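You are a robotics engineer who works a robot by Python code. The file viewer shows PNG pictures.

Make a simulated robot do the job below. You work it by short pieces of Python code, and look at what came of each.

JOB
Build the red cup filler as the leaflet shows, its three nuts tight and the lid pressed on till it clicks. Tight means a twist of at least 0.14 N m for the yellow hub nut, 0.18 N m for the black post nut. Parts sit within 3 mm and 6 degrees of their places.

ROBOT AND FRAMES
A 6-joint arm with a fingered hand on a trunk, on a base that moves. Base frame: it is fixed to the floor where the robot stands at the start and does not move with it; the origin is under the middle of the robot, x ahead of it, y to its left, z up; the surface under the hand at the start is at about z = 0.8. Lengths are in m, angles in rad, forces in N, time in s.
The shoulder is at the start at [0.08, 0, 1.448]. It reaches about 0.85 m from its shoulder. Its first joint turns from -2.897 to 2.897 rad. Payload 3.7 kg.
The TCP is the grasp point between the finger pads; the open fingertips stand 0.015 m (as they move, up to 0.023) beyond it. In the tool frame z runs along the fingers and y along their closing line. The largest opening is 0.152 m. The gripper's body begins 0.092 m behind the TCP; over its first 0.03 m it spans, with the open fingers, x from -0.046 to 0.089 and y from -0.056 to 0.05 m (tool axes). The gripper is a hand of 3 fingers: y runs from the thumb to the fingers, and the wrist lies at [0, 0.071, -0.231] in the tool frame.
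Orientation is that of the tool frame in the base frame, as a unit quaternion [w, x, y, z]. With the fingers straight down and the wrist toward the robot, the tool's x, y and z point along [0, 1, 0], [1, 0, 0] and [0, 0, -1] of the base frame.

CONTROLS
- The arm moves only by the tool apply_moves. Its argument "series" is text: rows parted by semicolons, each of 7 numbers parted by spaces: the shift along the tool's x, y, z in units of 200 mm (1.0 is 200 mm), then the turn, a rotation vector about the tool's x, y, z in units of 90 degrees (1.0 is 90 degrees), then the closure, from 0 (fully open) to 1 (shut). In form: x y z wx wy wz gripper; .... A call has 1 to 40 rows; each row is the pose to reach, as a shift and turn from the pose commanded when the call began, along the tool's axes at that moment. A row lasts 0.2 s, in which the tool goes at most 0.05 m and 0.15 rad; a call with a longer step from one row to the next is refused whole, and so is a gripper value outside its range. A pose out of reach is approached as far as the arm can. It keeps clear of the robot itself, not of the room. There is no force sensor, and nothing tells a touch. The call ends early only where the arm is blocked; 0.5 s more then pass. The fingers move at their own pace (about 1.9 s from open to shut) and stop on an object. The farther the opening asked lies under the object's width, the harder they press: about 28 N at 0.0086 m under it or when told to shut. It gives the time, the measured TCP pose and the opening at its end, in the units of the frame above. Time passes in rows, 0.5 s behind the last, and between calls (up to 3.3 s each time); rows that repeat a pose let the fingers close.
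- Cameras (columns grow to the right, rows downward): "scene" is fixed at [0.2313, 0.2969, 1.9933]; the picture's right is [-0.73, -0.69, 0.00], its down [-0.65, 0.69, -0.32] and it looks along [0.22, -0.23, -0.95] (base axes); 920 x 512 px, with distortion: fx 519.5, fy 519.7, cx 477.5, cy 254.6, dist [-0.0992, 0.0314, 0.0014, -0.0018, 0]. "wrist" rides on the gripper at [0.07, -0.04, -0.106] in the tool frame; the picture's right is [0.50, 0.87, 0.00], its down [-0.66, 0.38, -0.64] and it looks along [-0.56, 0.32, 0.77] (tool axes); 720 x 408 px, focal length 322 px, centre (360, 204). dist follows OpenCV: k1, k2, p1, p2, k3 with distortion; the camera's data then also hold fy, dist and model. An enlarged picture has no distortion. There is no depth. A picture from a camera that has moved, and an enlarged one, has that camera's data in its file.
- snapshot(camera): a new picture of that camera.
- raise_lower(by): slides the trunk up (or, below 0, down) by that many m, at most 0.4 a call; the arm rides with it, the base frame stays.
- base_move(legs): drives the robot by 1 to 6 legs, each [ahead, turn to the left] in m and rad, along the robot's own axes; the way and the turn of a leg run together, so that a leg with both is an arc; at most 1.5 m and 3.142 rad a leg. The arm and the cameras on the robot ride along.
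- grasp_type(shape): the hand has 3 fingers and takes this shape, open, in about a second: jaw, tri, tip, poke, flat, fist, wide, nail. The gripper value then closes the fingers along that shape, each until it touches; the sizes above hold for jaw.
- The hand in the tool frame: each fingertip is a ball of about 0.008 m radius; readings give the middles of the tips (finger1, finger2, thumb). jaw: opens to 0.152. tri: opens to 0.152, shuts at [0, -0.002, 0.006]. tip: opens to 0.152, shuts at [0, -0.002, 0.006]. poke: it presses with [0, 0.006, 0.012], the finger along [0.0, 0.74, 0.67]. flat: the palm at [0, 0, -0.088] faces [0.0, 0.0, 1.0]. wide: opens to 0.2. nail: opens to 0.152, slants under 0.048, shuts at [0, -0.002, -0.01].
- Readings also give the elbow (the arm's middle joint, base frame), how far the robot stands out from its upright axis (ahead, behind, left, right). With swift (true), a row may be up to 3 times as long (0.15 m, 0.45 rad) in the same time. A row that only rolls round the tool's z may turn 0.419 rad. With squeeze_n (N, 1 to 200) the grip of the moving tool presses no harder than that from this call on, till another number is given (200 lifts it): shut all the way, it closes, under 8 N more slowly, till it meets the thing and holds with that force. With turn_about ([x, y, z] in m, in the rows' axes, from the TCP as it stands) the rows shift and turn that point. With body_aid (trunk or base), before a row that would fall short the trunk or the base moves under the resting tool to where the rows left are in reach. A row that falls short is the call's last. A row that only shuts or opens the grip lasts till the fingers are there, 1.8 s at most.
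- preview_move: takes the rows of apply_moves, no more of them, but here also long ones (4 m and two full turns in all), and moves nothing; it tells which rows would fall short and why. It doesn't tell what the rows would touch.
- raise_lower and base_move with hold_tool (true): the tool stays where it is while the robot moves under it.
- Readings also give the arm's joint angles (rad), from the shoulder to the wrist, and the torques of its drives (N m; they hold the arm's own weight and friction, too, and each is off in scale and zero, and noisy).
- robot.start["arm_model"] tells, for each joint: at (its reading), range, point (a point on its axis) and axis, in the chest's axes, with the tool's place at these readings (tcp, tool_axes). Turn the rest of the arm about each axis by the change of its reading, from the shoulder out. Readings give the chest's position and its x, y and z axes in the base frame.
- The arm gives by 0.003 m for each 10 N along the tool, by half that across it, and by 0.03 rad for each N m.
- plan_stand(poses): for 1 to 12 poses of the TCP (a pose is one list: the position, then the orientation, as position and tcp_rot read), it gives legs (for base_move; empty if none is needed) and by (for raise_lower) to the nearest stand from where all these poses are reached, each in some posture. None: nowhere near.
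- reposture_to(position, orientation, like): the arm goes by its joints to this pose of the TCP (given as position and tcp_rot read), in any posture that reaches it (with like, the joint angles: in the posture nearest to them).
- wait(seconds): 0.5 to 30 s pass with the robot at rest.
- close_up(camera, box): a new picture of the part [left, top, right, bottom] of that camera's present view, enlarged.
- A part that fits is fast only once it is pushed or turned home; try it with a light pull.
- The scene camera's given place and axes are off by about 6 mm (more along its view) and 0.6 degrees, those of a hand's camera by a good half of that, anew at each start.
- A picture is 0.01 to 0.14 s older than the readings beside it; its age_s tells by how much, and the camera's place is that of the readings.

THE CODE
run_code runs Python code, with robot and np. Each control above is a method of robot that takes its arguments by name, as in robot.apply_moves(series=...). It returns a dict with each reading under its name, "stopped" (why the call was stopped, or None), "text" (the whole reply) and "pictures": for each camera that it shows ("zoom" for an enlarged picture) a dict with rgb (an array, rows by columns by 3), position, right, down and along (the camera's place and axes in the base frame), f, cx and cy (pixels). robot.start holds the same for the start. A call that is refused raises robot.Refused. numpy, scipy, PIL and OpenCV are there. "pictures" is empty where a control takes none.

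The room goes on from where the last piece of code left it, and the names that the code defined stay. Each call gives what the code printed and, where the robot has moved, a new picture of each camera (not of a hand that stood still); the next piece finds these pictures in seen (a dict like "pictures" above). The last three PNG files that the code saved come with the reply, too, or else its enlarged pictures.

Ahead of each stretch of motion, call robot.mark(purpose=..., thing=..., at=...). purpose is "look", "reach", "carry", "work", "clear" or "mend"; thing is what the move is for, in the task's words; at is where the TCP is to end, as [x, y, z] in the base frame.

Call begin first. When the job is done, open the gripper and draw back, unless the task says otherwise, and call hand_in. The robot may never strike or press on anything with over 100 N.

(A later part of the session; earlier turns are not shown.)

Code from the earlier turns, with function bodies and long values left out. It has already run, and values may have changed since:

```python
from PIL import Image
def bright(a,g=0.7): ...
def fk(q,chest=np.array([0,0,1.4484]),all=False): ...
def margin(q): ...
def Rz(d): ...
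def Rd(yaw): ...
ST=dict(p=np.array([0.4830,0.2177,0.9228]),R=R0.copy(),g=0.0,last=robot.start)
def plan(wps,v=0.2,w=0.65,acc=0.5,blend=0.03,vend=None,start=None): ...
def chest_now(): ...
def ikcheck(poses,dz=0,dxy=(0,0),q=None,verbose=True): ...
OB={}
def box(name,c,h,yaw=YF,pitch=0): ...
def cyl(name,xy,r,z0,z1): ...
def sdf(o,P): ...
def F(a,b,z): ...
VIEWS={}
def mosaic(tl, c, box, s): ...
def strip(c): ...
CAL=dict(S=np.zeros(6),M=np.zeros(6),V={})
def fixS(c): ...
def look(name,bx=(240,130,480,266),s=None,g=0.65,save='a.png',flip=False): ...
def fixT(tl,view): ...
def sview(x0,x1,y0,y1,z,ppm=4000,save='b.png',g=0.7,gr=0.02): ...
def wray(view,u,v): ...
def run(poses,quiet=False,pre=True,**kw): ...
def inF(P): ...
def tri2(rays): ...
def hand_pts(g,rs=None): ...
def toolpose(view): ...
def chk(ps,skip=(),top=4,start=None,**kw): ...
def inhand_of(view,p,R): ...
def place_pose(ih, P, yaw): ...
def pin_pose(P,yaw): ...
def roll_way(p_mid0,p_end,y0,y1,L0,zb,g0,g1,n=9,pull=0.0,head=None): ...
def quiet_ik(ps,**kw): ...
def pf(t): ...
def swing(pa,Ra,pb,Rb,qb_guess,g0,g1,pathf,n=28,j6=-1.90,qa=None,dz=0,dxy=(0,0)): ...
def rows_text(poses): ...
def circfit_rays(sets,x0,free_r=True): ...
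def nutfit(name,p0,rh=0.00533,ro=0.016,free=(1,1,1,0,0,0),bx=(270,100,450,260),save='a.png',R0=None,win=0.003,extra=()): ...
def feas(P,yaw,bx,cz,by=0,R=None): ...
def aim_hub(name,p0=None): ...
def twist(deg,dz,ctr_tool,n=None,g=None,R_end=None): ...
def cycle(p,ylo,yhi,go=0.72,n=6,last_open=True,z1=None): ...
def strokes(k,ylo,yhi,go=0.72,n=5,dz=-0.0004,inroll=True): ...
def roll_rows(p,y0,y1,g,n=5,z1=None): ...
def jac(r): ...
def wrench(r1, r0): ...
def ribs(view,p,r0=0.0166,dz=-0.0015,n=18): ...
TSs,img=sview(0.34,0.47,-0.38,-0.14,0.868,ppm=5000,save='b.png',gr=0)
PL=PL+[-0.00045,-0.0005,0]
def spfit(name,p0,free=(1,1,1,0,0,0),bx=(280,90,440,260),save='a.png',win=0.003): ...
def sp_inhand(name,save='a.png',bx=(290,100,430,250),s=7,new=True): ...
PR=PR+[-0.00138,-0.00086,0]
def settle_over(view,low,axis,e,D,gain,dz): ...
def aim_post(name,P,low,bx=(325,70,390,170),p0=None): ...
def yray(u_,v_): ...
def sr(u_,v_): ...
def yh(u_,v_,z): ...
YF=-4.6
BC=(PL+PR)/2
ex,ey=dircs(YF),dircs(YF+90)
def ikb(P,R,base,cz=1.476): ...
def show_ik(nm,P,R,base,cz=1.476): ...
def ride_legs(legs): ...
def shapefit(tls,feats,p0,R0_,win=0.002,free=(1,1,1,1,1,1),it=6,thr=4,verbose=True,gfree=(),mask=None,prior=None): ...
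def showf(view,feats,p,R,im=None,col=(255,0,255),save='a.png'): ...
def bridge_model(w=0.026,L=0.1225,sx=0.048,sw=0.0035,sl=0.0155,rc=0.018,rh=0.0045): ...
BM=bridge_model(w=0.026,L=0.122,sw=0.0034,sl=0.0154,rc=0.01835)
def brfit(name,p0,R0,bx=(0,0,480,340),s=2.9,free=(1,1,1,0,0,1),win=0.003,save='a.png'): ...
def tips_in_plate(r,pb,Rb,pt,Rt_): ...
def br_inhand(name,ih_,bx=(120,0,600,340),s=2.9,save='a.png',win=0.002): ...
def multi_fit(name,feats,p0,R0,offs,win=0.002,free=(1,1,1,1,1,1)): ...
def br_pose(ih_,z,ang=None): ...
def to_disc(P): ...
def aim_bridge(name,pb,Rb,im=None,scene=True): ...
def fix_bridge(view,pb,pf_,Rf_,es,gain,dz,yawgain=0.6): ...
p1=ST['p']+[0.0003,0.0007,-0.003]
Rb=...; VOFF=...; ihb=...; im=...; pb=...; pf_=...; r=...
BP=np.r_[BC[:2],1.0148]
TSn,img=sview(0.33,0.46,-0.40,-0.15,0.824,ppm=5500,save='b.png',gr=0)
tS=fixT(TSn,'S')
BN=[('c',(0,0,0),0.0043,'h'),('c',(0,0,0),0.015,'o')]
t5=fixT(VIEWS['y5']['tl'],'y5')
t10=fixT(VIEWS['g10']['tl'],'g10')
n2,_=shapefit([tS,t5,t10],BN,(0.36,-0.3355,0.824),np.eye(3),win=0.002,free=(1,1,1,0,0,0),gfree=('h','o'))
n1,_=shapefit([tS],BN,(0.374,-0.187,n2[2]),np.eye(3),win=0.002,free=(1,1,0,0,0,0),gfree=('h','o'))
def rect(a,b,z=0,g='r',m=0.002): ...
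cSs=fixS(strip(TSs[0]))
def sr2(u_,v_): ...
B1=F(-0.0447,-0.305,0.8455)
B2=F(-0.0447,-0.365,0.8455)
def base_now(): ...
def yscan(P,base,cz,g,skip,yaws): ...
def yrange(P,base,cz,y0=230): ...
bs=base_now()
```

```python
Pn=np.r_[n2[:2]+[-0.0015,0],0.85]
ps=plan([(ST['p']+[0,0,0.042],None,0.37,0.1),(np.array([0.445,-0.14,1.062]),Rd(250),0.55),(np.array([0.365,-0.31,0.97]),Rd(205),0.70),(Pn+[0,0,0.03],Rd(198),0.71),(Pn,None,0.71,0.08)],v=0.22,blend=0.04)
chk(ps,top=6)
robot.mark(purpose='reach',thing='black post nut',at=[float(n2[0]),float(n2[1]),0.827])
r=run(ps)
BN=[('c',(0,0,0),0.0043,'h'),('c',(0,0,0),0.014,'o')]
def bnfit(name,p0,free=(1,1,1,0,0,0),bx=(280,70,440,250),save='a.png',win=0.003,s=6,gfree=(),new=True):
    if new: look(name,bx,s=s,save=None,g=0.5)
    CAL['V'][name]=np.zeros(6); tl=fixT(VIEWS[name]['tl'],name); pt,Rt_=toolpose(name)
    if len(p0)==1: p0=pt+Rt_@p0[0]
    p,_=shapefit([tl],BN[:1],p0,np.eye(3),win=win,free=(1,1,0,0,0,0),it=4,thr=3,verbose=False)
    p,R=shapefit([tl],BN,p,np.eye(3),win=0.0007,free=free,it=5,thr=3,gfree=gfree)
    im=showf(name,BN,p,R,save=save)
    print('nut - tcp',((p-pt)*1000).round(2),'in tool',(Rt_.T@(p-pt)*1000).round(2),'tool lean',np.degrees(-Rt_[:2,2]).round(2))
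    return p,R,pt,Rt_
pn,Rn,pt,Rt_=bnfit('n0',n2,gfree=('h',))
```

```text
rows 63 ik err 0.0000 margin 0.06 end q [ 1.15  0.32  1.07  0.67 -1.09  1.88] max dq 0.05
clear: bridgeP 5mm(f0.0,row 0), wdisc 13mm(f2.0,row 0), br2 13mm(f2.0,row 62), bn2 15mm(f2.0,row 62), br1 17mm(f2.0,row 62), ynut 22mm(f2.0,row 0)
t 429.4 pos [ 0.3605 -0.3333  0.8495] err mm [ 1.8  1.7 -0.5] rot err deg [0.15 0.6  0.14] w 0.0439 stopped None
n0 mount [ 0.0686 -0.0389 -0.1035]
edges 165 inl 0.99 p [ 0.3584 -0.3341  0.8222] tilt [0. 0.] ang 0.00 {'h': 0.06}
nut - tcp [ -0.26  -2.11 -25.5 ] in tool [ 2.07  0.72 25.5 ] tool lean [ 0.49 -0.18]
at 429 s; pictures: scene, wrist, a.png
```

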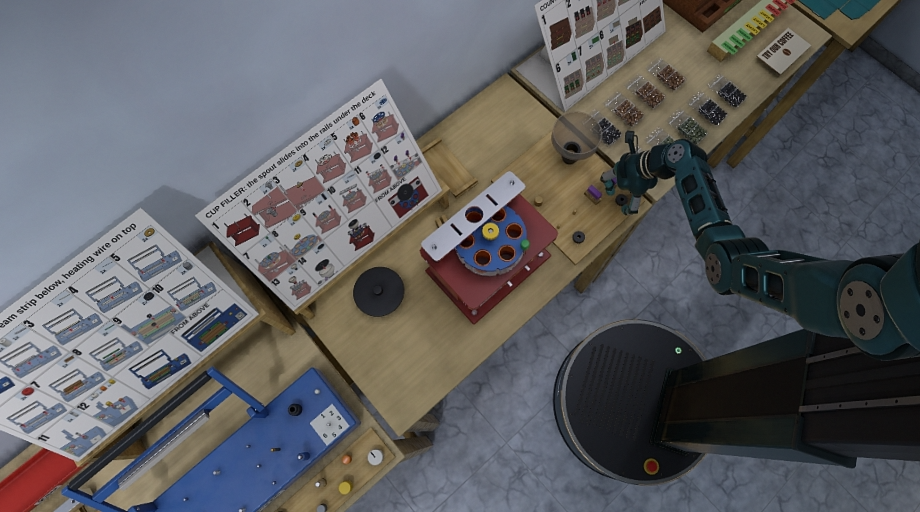

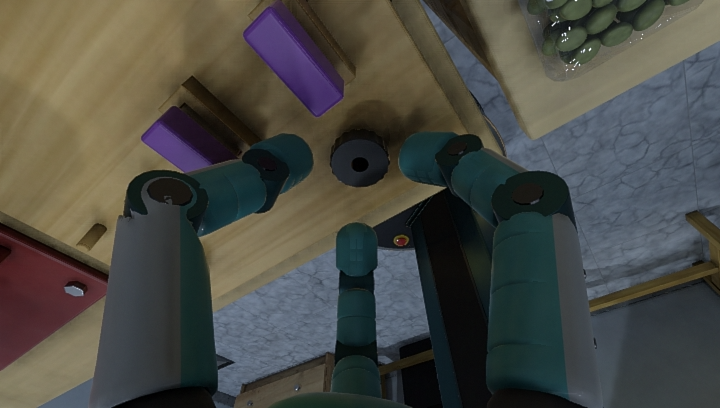

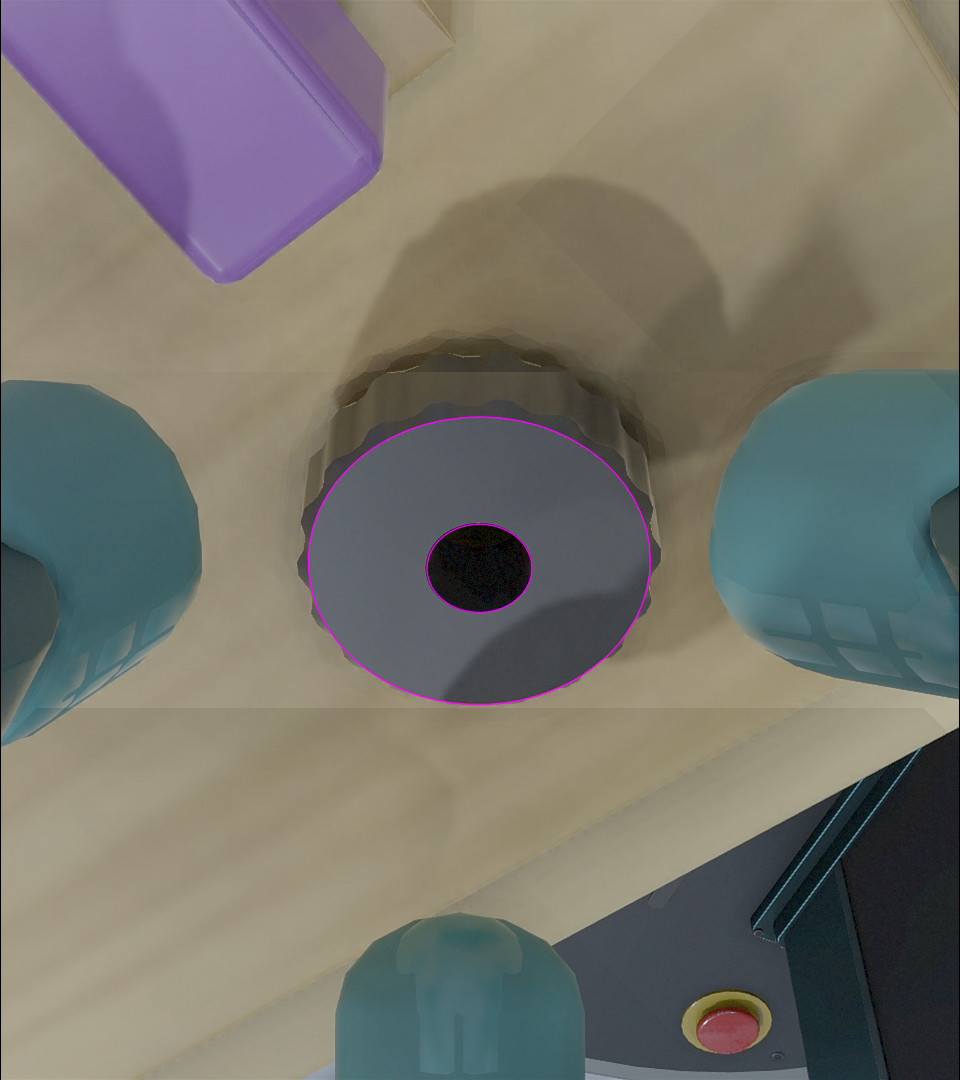

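```python
BN=[('c',(0,0,0),0.00435,'h'),('c',(0,0,0),0.014,'o')]
d=pn-pt; p1=ST['p']+[d[0]*0.8,d[1]*0.8,d[2]+0.0025]
ps=plan([(p1+[0,0,0.008],None,None),(p1,None,0.73,0.03)],v=0.05,blend=0.003)
r=run(ps+[(p1,ST['R'],1.0)],squeeze_n=12); print(r['fingertips'],r['joint torques'])
pn,Rn,pt,Rt_=bnfit('n1',[np.array([0.0003,0,0.0025])],free=(1,1,1,1,1,0),bx=(290,110,430,250),s=7)
```

```text
t 431.7 pos [ 0.3601 -0.3356  0.8258] err mm [ 1.6  1.1 -1.2] rot err deg [0.22 0.69 0.14] w 0.0264 stopped None
[[0.0159, 0.0105, 0.0048], [-0.0181, 0.0108, 0.0056], [-0.0006, -0.0203, 0.0051]] [-1.21, 14.34, 0.94, 2.44, 0.14, 0.11, 0.12]
n1 mount [ 0.0697 -0.0389 -0.1055]
edges 166 inl 0.96 p [ 0.3583 -0.3342  0.8239] tilt [0.1  0.91] ang 0.00 {}
nut - tcp [-0.45  1.15 -1.99] in tool [-1.22  0.06  2.  ] tool lean [ 0.42 -0.23]
at 432 s; pictures: scene, wrist, a.png
```

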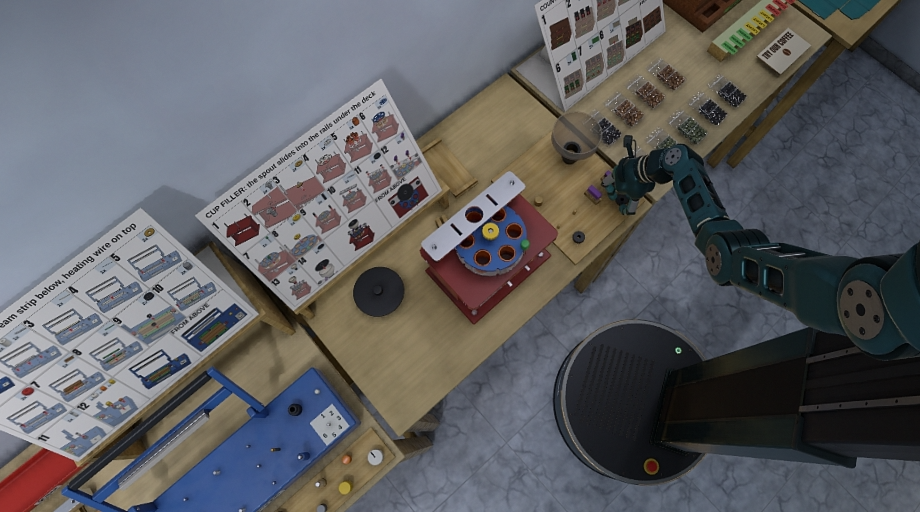

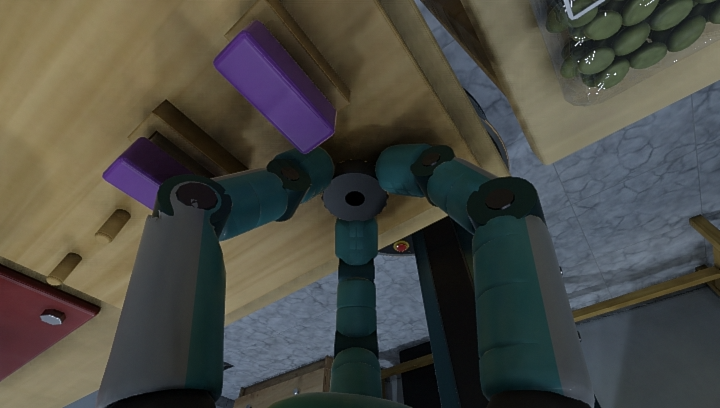

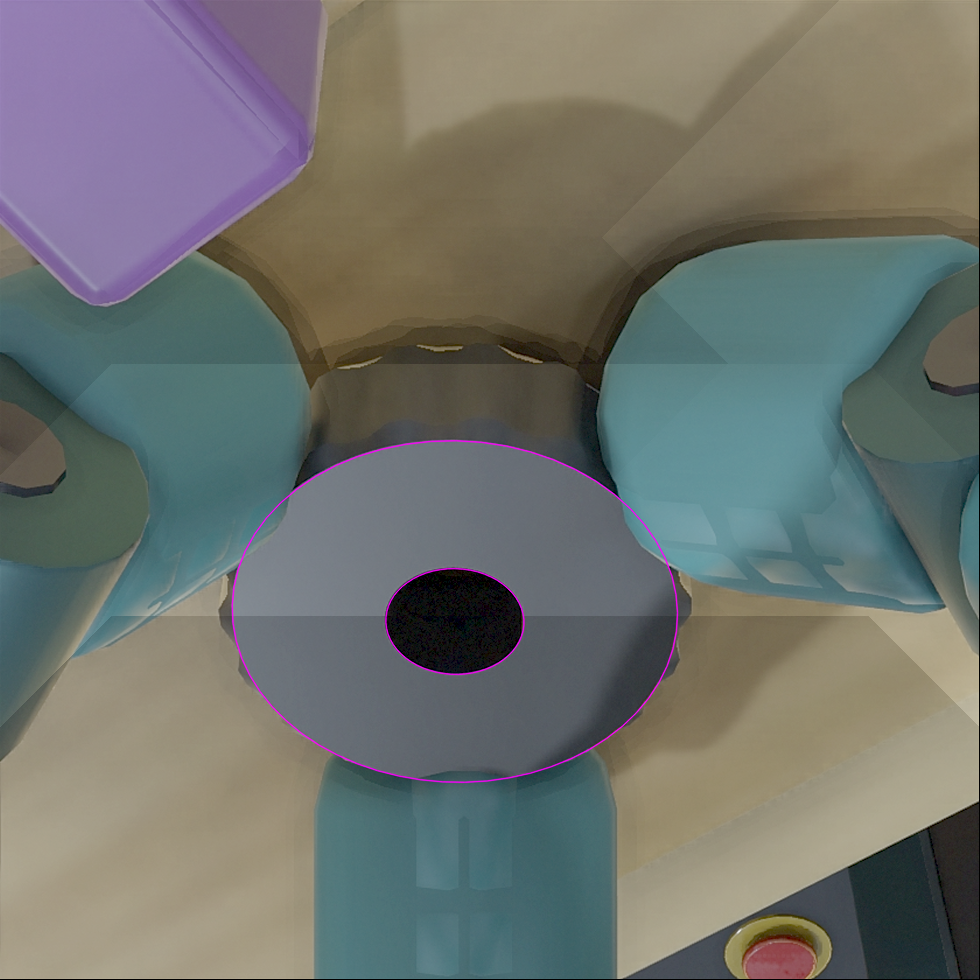

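```python
ihn=inhand_of('n1',pn,Rn); OB.pop('bn2')
p1,R1=place_pose(ihn,PR+[-0.001,0,0.014+0.008],293)
ps=plan([(ST['p']+[0,0,0.04],None,None,0.1),(np.array([0.385,-0.30,0.98]),Rd(212),None),(np.array([0.475,-0.175,1.062]),Rd(258),None),(p1+[0,-0.002,0.012],R1,None),(p1,R1,None,0.04)],v=0.2,blend=0.04)
chk([(p,R,0.78) for p,R,g in ps],top=5,start=(ST['p'],ST['R'],0.78),skip=('tray','table'))
robot.mark(purpose='carry',thing='black post nut',at=[float(PR[0]),float(PR[1]),1.037])
r=run(ps); print(r['joint torques'])
def aim_nut(name,P,ih_,bx=(180,0,600,300),s=3.3,save='a.png',quiet=False):
    look(name,bx,s=s,save=None,g=0.55); CAL['V'][name]=np.zeros(6); tl=fixT(VIEWS[name]['tl'],name); pt,Rt_=toolpose(name)
    p0=pt+Rt_@ih_[0]
    p,_=shapefit([tl],BN[:1],p0,np.eye(3),win=0.003,free=(1,1,0,0,0,0),it=4,thr=3,verbose=False)
    p,R=shapefit([tl],BN,p,np.eye(3),win=0.0008,free=(1,1,1,1,1,0),it=5,thr=3,verbose=not quiet)
    pb,Rb=shapefit([tl],BM,BP+VOFF,Rz(YF+90),win=0.003,free=(1,1,1,0,0,0),it=5,verbose=False)
    pb,Rb=shapefit([tl],BM,pb,Rb,win=0.0008,free=(1,1,1,0,0,1),it=5,verbose=not quiet)
    im=showf(name,BM,pb,Rb,save=None); showf(name,BN,p,R,im=im,col=(0,255,255),save=save)
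    top=pb+(P-BPm); d=p-0.014*R[:,2]-top
    print('nut bottom - post top',(d*1000).round(2),'tilt',np.degrees(R[:2,2]).round(2),'in tool',(Rt_.T@(p-pt)*1000).round(2),'view off',((pb-BP)*1000).round(1))
    return d,p,R,pb-BP
BPm=BP+[-0.0004,-0.0004,0]
VOFF=np.zeros(3)
d,pn,Rn,VOFF=aim_nut('n2',PR,ihn)
```

```text
rows 60 ik err 0.0000 margin 0.02 end q [ 0.54  0.98  0.58  0.62 -1.9   1.17] max dq 0.05
clear: br2 10mm(f2.1,row 0), bh2 12mm(f2.0,row 0), br1 16mm(f2.1,row 0), postR 17mm(f0.0,row 59), bridgeP 21mm(f0.0,row 59)
t 436.2 pos [ 0.5282 -0.1014  1.0477] err mm [ 1.4  1.9 -1.1] rot err deg [-0.12  0.42  0.32] w 0.0263 stopped None
[-1.0, 22.61, 1.26, 2.58, 0.28, -0.47, 0.19]
n2 mount [ 0.072  -0.0395 -0.1046]
edges 165 inl 0.92 p [ 0.5287 -0.1017  1.0451] tilt [0.5  0.55] ang -0.00 {}
edges 278 inl 0.96 p [0.5356 0.001  1.0145] tilt [0. 0.] ang 85.47 {}
nut bottom - post top [1.04 1.5  6.65] tilt [0.5  0.55] in tool [-0.97 -0.13  1.88] view off [ 0.5  0.2 -0.3]
at 436 s; pictures: scene, wrist, a.png
```

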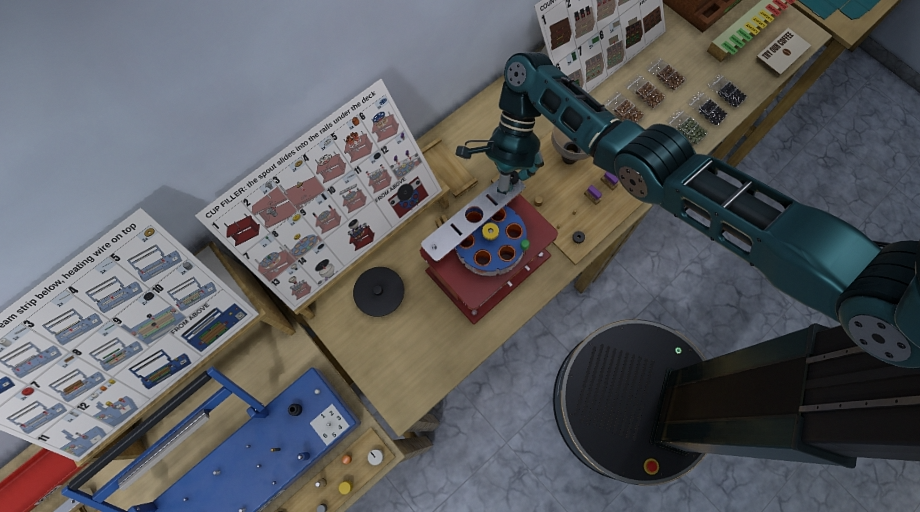

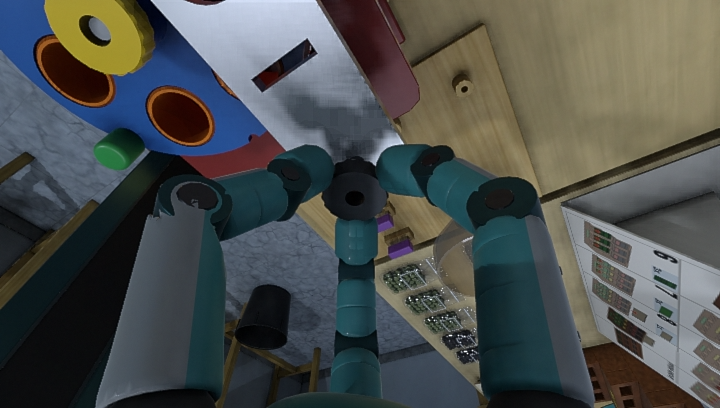

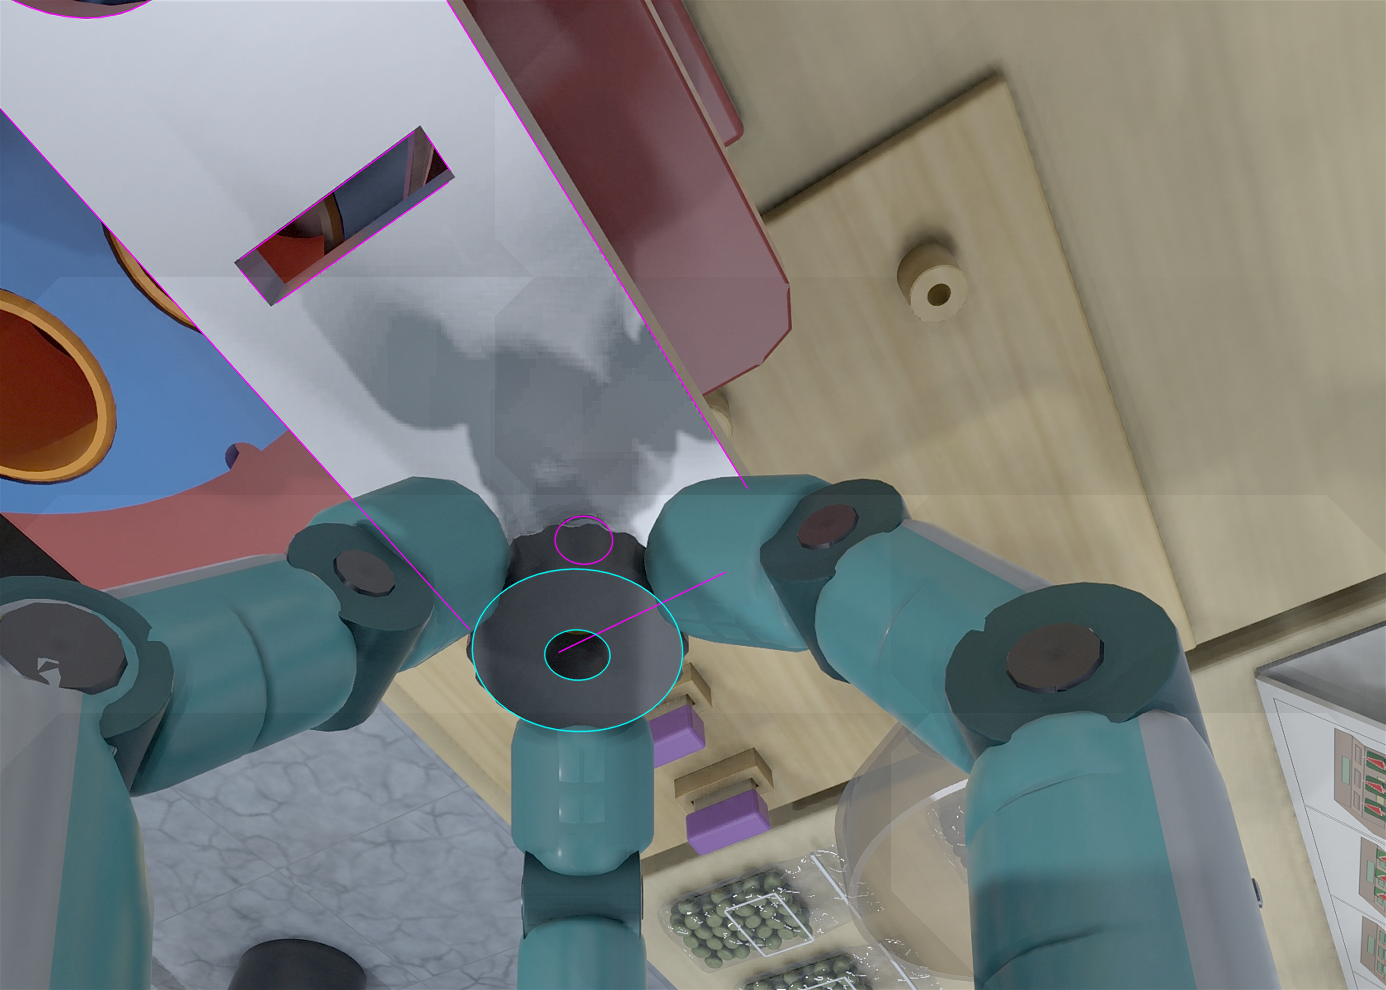

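```python
p1,R1=settle_over('n2',pn-0.014*Rn[:,2],Rn[:,2],d,np.eye(3),0.65,-0.004)
r=run(plan([(p1,R1,None)],v=0.015)); print(r['joint torques'],r['joint angles'])
d,pn,Rn,VOFF=aim_nut('n3',PR,ihn)
if np.linalg.norm(d[:2])<0.0012:
    p1=ST['p']+np.r_[-0.6*d[:2],-0.001]
    r=run(plan([(p1,None,None),(p1+[0,0,-d[2]-0.0035],None,None)],v=0.012,blend=0.0004)); print(r['joint torques'])
    d,pn,Rn,VOFF=aim_nut('n4',PR,ihn)
```

```text
t 437.1 pos [ 0.5276 -0.1009  1.0423] err mm [ 1.6  3.5 -2.5] rot err deg [-0.25  0.53  0.18] w 0.0264 stopped None
[-1.35, 23.02, 1.06, 2.05, 0.2, -0.29, 0.1] [0.545, 1.014, 0.0, 0.489, 0.618, -1.857, 1.127]
n3 mount [ 0.0698 -0.0403 -0.1055]
edges 165 inl 0.90 p [ 0.5257 -0.1013  1.0408] tilt [0.18 0.11] ang -0.00 {}
edges 256 inl 0.97 p [0.5346 0.0013 1.0146] tilt [0. 0.] ang 85.40 {}
nut bottom - post top [-0.78  1.66  2.19] tilt [0.18 0.11] in tool [-0.92 -0.12  1.85] view off [-0.6  0.5 -0.2]
at 437 s; pictures: scene, wrist, a.png
```

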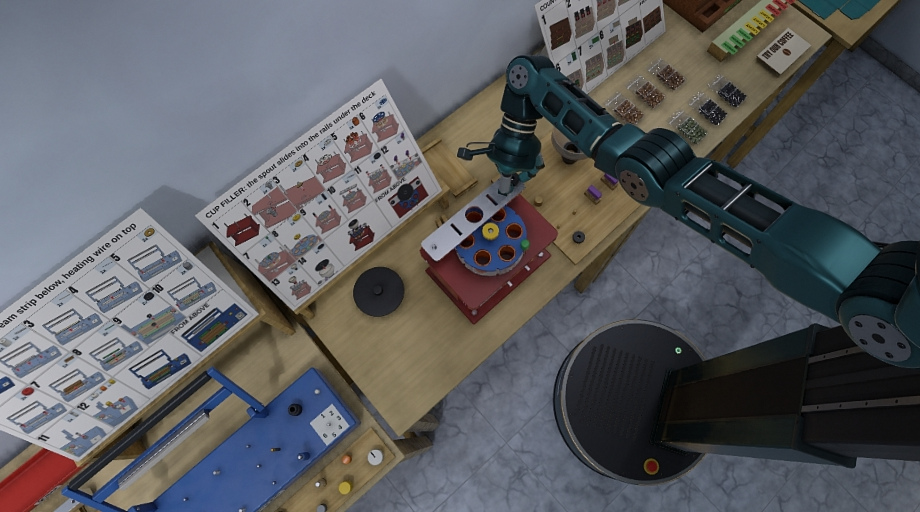

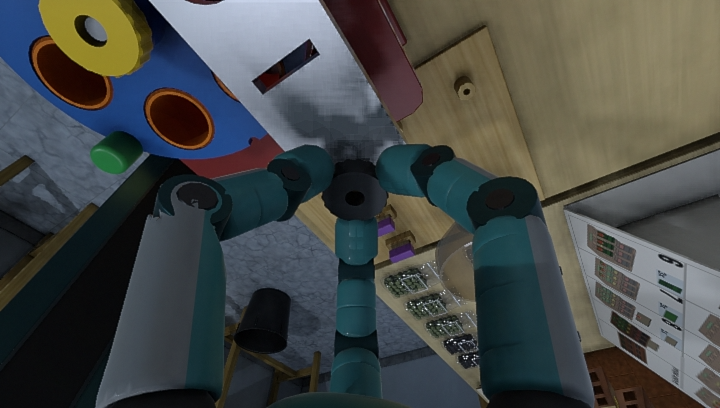

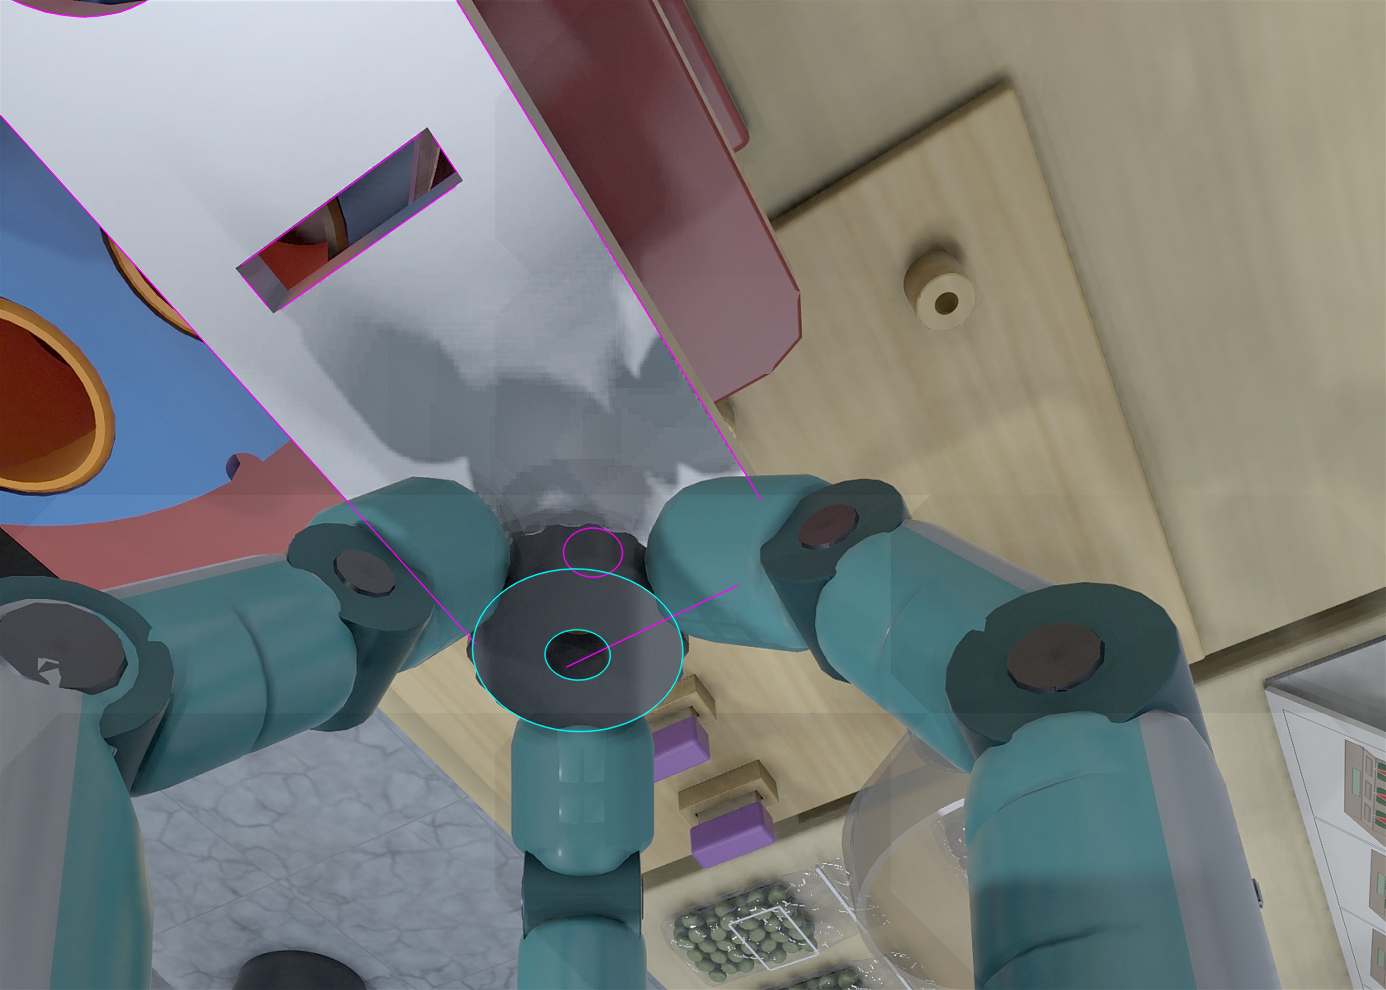

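```python
p1=ST['p']+np.r_[-0.6*d[0],-0.8*d[1],-0.0005]
r=run([(p1,ST['R'],1.0)]); print(r['joint torques'],r['joint angles'])
d,pn,Rn,VOFF=aim_nut('n4',PR,ihn)
if np.linalg.norm(d[:2])<0.0012:
    p1=ST['p']+np.r_[-0.5*d[:2],-0.001]
    r=run(plan([(p1,None,None),(p1+[0,0,-d[2]-0.003],None,None)],v=0.012,blend=0.0004)); print(r['joint torques'],r['joint angles'])
    d,pn,Rn,VOFF=aim_nut('n5',PR,ihn)
```

```text
t 437.8 pos [ 0.5296 -0.1038  1.0425] err mm [ 3.2  2.  -1.8] rot err deg [-0.25  0.53  0.07] w 0.0264 stopped None
[-1.18, 21.7, 1.47, 2.62, 0.14, -0.44, 0.11] [0.548, 1.028, 0.0, 0.457, 0.613, -1.845, 1.114]
n4 mount [ 0.069  -0.0396 -0.1043]
edges 166 inl 0.89 p [ 0.5274 -0.1051  1.0395] tilt [0.04 0.11] ang -0.00 {}
edges 241 inl 0.97 p [ 0.5352 -0.0002  1.0136] tilt [0. 0.] ang 85.33 {}
nut bottom - post top [ 0.3  -0.65  1.93] tilt [0.04 0.11] in tool [-0.97 -0.1   1.91] view off [ 0.1 -1.  -1.2]
t 438.9 pos [ 0.5294 -0.1032  1.0364] err mm [ 3.1  2.2 -2. ] rot err deg [-0.22  0.42  0.18] w 0.0258 stopped None
[-0.59, 21.67, 1.07, 2.18, -0.03, -0.74, 0.36] [0.548, 1.045, 0.0, 0.389, 0.606, -1.803, 1.084]
n5 mount [ 0.07   -0.0418 -0.1046]
edges 166 inl 0.91 p [ 0.5274 -0.1021  1.034 ] tilt [-0.32 -0.19] ang -0.00 {}
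edges 233 inl 0.97 p [0.535  0.0019 1.0148] tilt [0. 0.] ang 85.35 {}
nut bottom - post top [ 0.58  0.38 -4.81] tilt [-0.32 -0.19] in tool [-0.75 -0.13  1.79] view off [-0.1  1.1 -0. ]
at 439 s; pictures: scene, wrist, a.png
```

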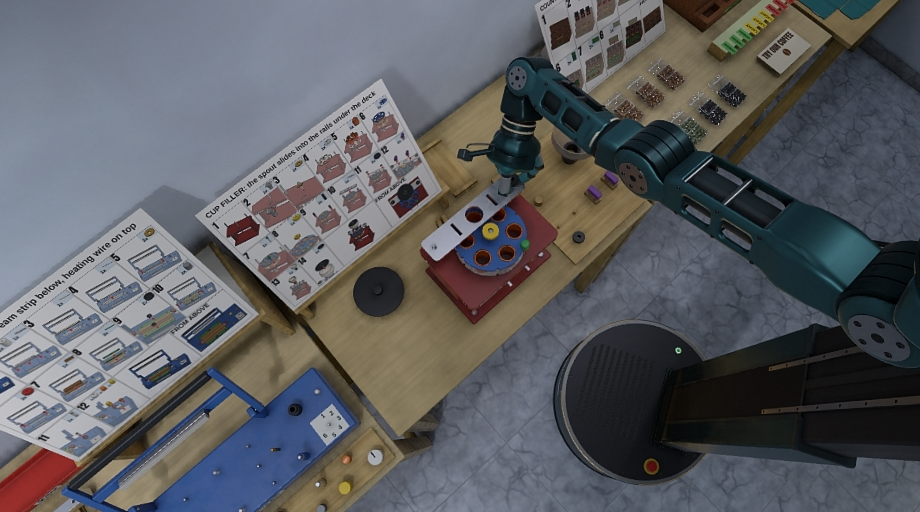

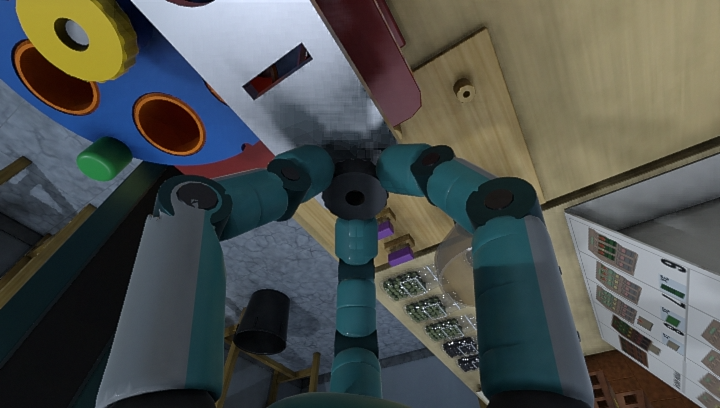

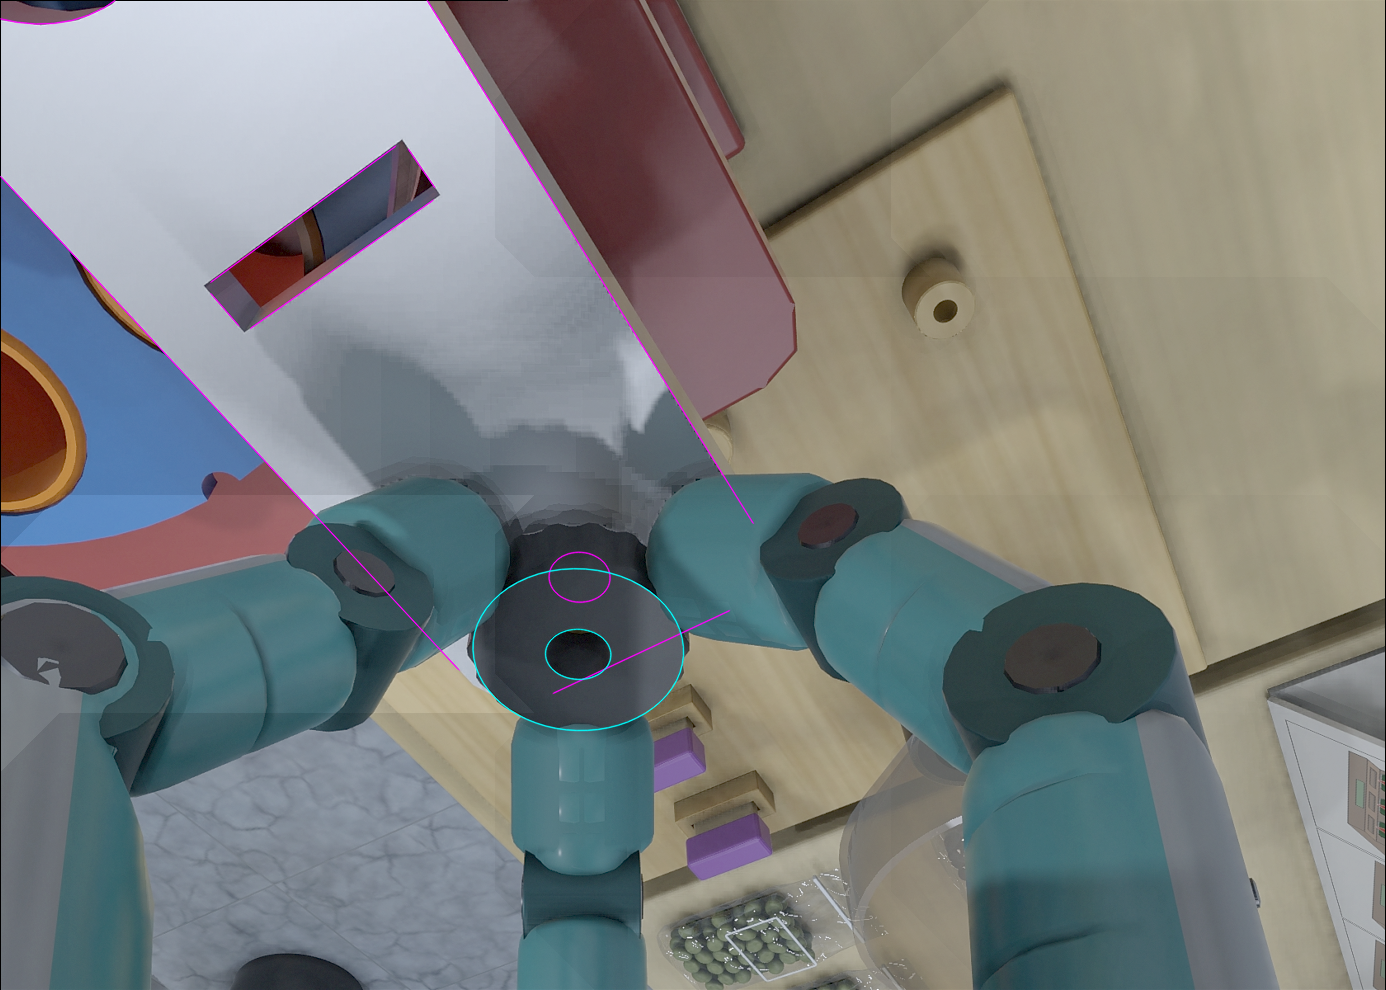

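```python
robot.mark(purpose='work',thing='black post nut',at=[float(PR[0]),float(PR[1]),1.032])
ps=twist(-98,-0.0008,np.array([-0.00075,-0.0001,0.0018]))
tgt=np.array([0.5263,-0.1046]); dxy=tgt-ps[-1][0][:2]; print(dxy)
ps=[(p+np.r_[dxy,0]*(i+1)/len(ps),R,g) for i,(p,R,g) in enumerate(ps)]
r=run(ps+[(ps[-1][0],ps[-1][1],0.74)]); print(r['joint torques'],r['joint angles'])
ih0=(np.array([0,0,0.001]),None)
d,pn,Rn,VOFF=aim_nut('n6',PR,ih0,bx=(120,0,540,300))
```

```text
[0.0007 0.0018]
t 442.9 pos [ 0.5299 -0.1034  1.0348] err mm [ 3.6  1.2 -2.8] rot err deg [0.03 0.46 0.36] w 0.0414 stopped None
[-1.24, 17.86, 1.13, 3.25, -0.09, 0.56, 0.12] [0.48, 0.552, 0.0, 1.388, 0.22, -1.278, 2.838]
n6 mount [ 0.0687 -0.0396 -0.1058]
edges 164 inl 0.93 p [ 0.5272 -0.1018  1.0334] tilt [-0.01 -0.2 ] ang -0.00 {}
edges 431 inl 0.96 p [0.5348 0.0024 1.0151] tilt [0. 0.] ang 85.40 {}
nut bottom - post top [ 0.46  0.22 -5.68] tilt [-0.01 -0.2 ] in tool [-0.01  1.56  2.17] view off [-0.3  1.5  0.3]
at 443 s; pictures: scene, wrist, a.png
```

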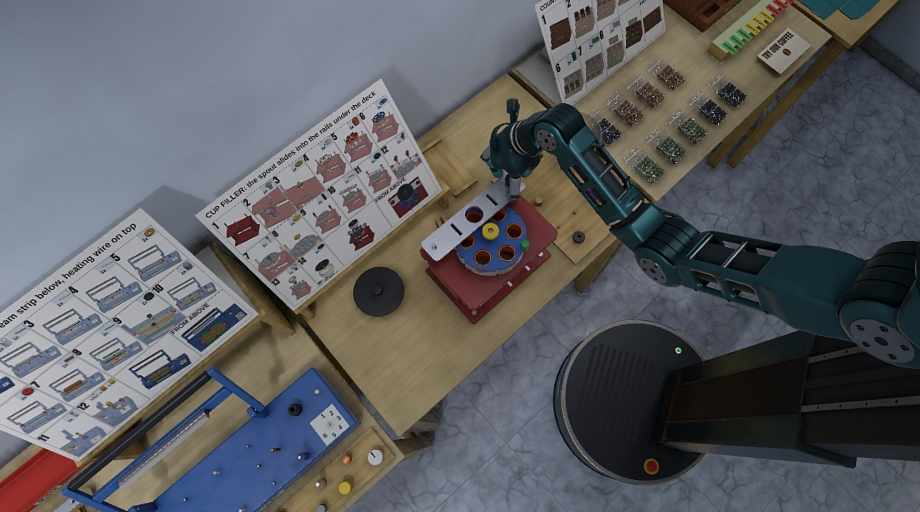

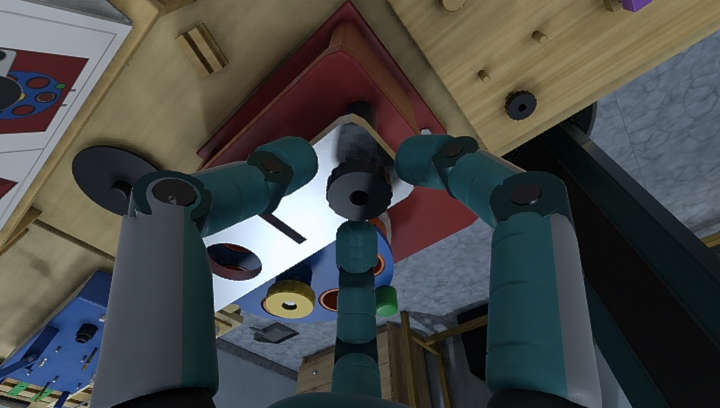

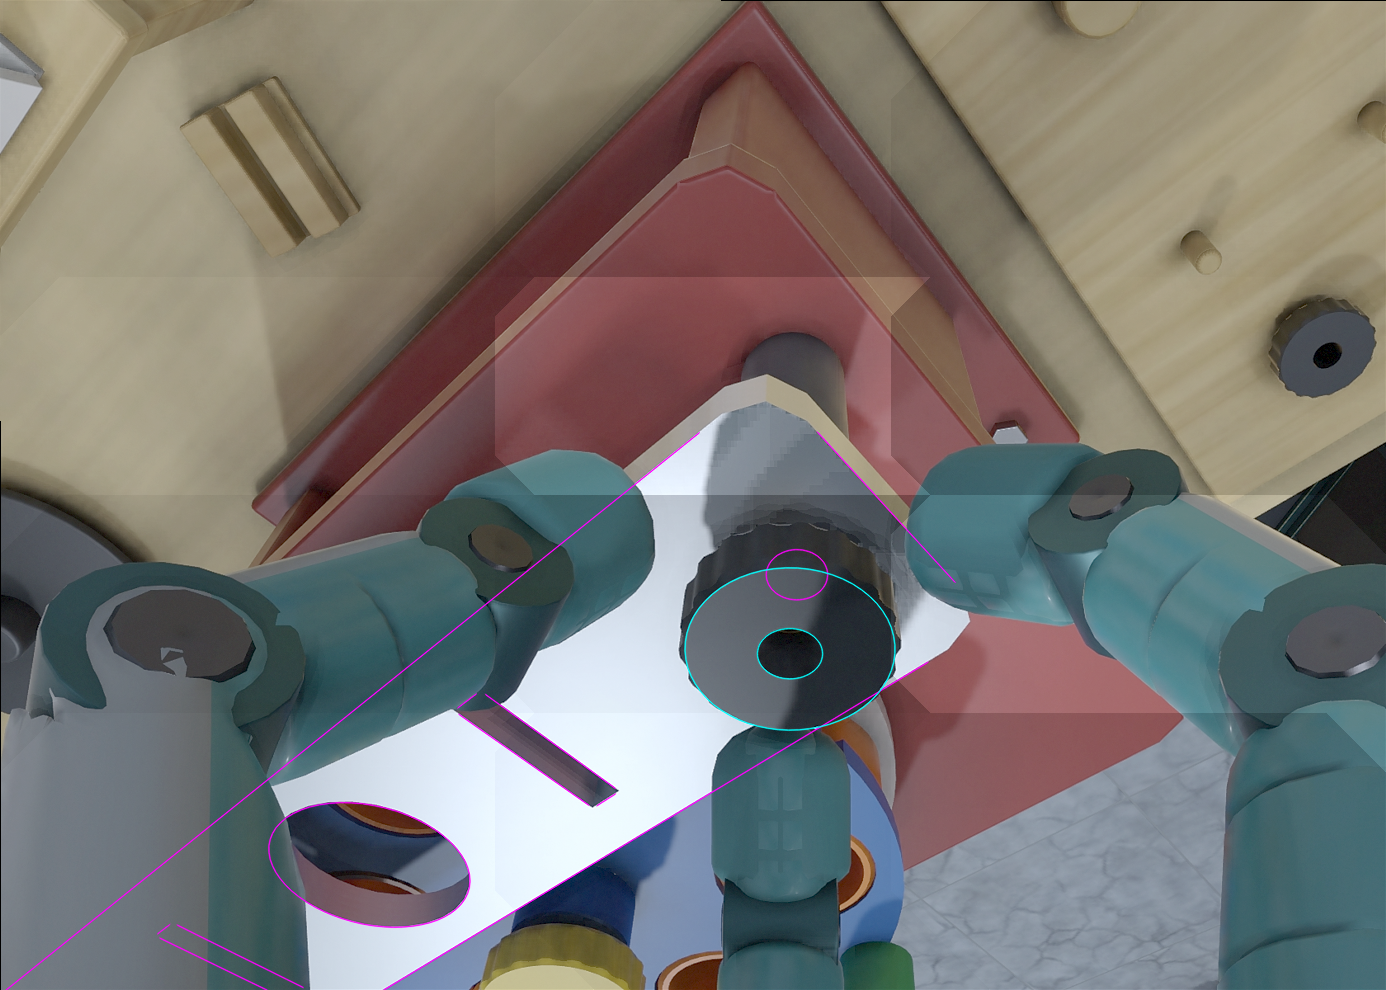

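```python
pc=np.array([0.5252,-0.1053,1.0370])
def strokes(k,ylo,yhi,p=None,go=0.74,n=5,dz=-0.00025,first_open=True):
    rows=[]; p=ST['p'].copy() if p is None else np.array(p)
    for i in range(k):
        if i or first_open: rows+=[(p.copy(),Rd(ylo),go)]
        p2=p+[0,0,dz]; rows+=roll_rows(p,ylo if (i or first_open) else ylo+4,yhi,go,n)+[(p.copy(),Rd(yhi),1.0)]+roll_rows(p,yhi,ylo,1.0,n,p2[2]); p=p2
    return rows
ps=[(pc,Rd(198),0.74)]+strokes(3,194,289,p=pc,first_open=False)
ikcheck(ps)
r=run(ps); print(r['joint torques'])
ih0=(np.array([0,0.0005,0.002]),None)
d,pn,Rn,VOFF=aim_nut('n7',PR,ih0,bx=(120,0,540,300))
```

```text
rows 36 ik err 0.0000 margin 0.14 end q [ 0.48  0.54  1.42  0.2  -1.28  2.86] max dq 0.39
t 455.1 pos [ 0.528  -0.1019  1.0339] err mm [ 2.8  3.4 -2.3] rot err deg [-0.36  0.28 -0.19] w 0.0246 stopped None
[-0.5, 19.78, 1.32, 4.29, -0.73, 1.37, -0.12]
n7 mount [ 0.0715 -0.0401 -0.1058]
edges 165 inl 0.92 p [ 0.5281 -0.1036  1.0333] tilt [-0.28 -0.22] ang -0.00 {}
edges 355 inl 0.93 p [0.5358 0.0006 1.0155] tilt [0. 0.] ang 85.32 {}
nut bottom - post top [ 0.5   0.06 -6.26] tilt [-0.28 -0.22] in tool [1.03 0.14 1.35] view off [ 0.7 -0.2  0.7]
at 455 s; pictures: scene, wrist, a.png
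```

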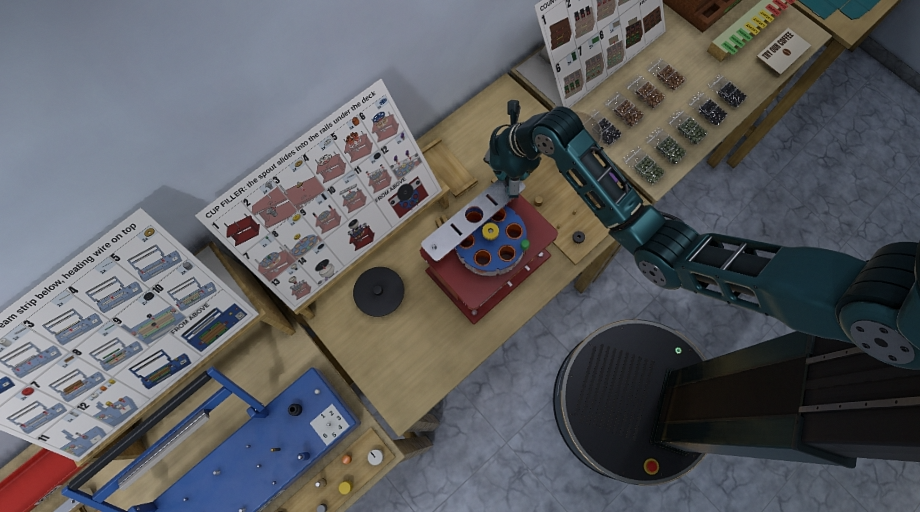

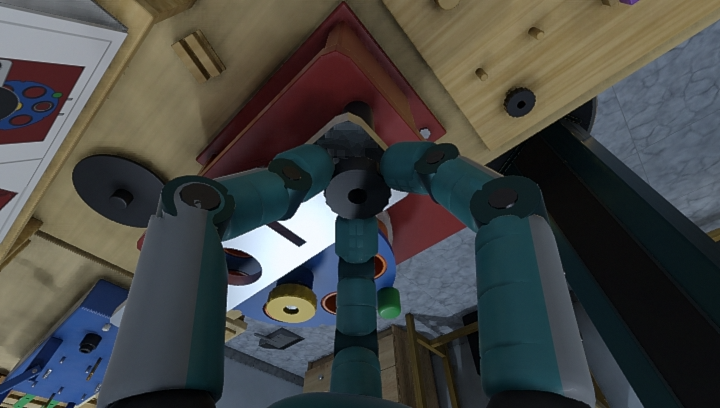

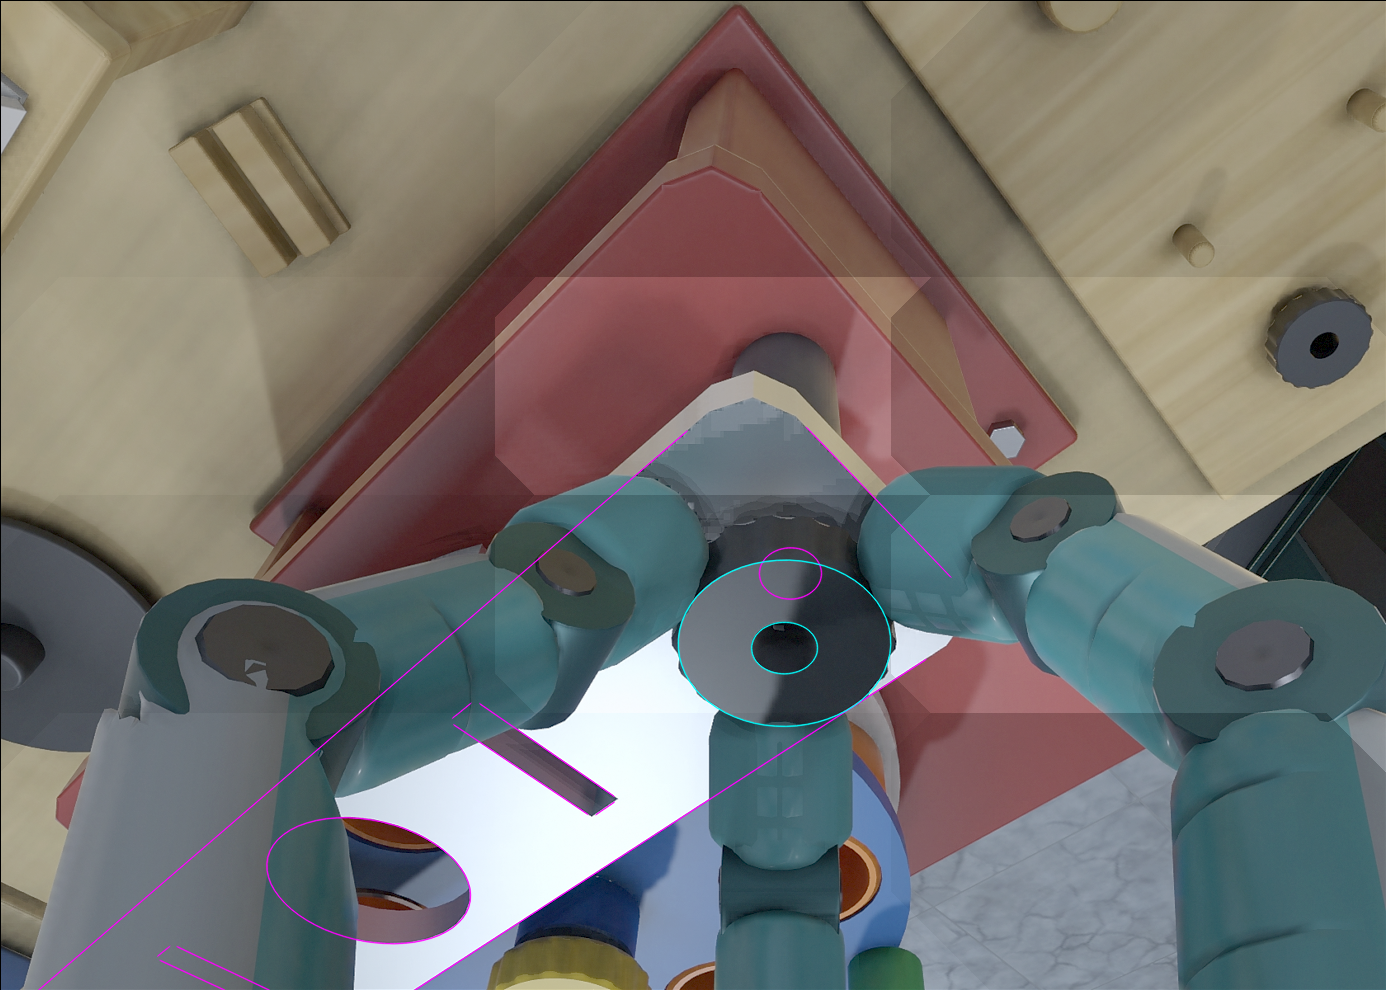

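```python
for k in range(2):
    r=run(strokes(3,194,289)); print(r['joint torques'])
    d,pn,Rn,VOFF=aim_nut('n8_%d'%k,PR,ih0,bx=(120,0,540,300))
V=VIEWS['n8_1']; Image.fromarray(bright(mosaic(V['tl'],V['c'],(300,120,420,235),9),0.5)).save('b.png')
```

```text
t 467.8 pos [ 0.5282 -0.1031  1.0331] err mm [ 3.   2.2 -2.4] rot err deg [ 0.03  0.41 -0.1 ] w 0.024 stopped None
[-1.5, 15.73, 1.12, 3.09, -0.25, 0.1, 0.22]
n8_0 mount [ 0.0702 -0.0414 -0.1044]
edges 164 inl 0.90 p [ 0.5288 -0.1017  1.0302] tilt [0.06 0.  ] ang -0.00 {}
edges 341 inl 0.94 p [0.5365 0.0025 1.0135] tilt [0. 0.] ang 85.26 {}
nut bottom - post top [ 0.42  0.07 -7.25] tilt [0.06 0.  ] in tool [-0.74  0.31  2.13] view off [ 1.3  1.7 -1.3]
t 480.3 pos [ 0.5276 -0.1022  1.0326] err mm [ 2.4  3.1 -2.1] rot err deg [-0.13  0.39 -0.19] w 0.025 stopped None
[0.14, 20.53, 0.93, 4.68, -0.97, 1.5, -0.22]
n8_1 mount [ 0.0698 -0.0397 -0.1043]
edges 166 inl 0.90 p [ 0.5275 -0.1025  1.0304] tilt [ 0.01 -0.16] ang -0.00 {}
edges 344 inl 0.94 p [0.5352 0.0016 1.0147] tilt [0. 0.] ang 85.39 {}
nut bottom - post top [ 0.48  0.21 -8.33] tilt [ 0.01 -0.16] in tool [ 0.96 -0.53  1.34] view off [ 0.   0.8 -0.1]
at 480 s; pictures: scene, wrist, a.png, b.png
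```

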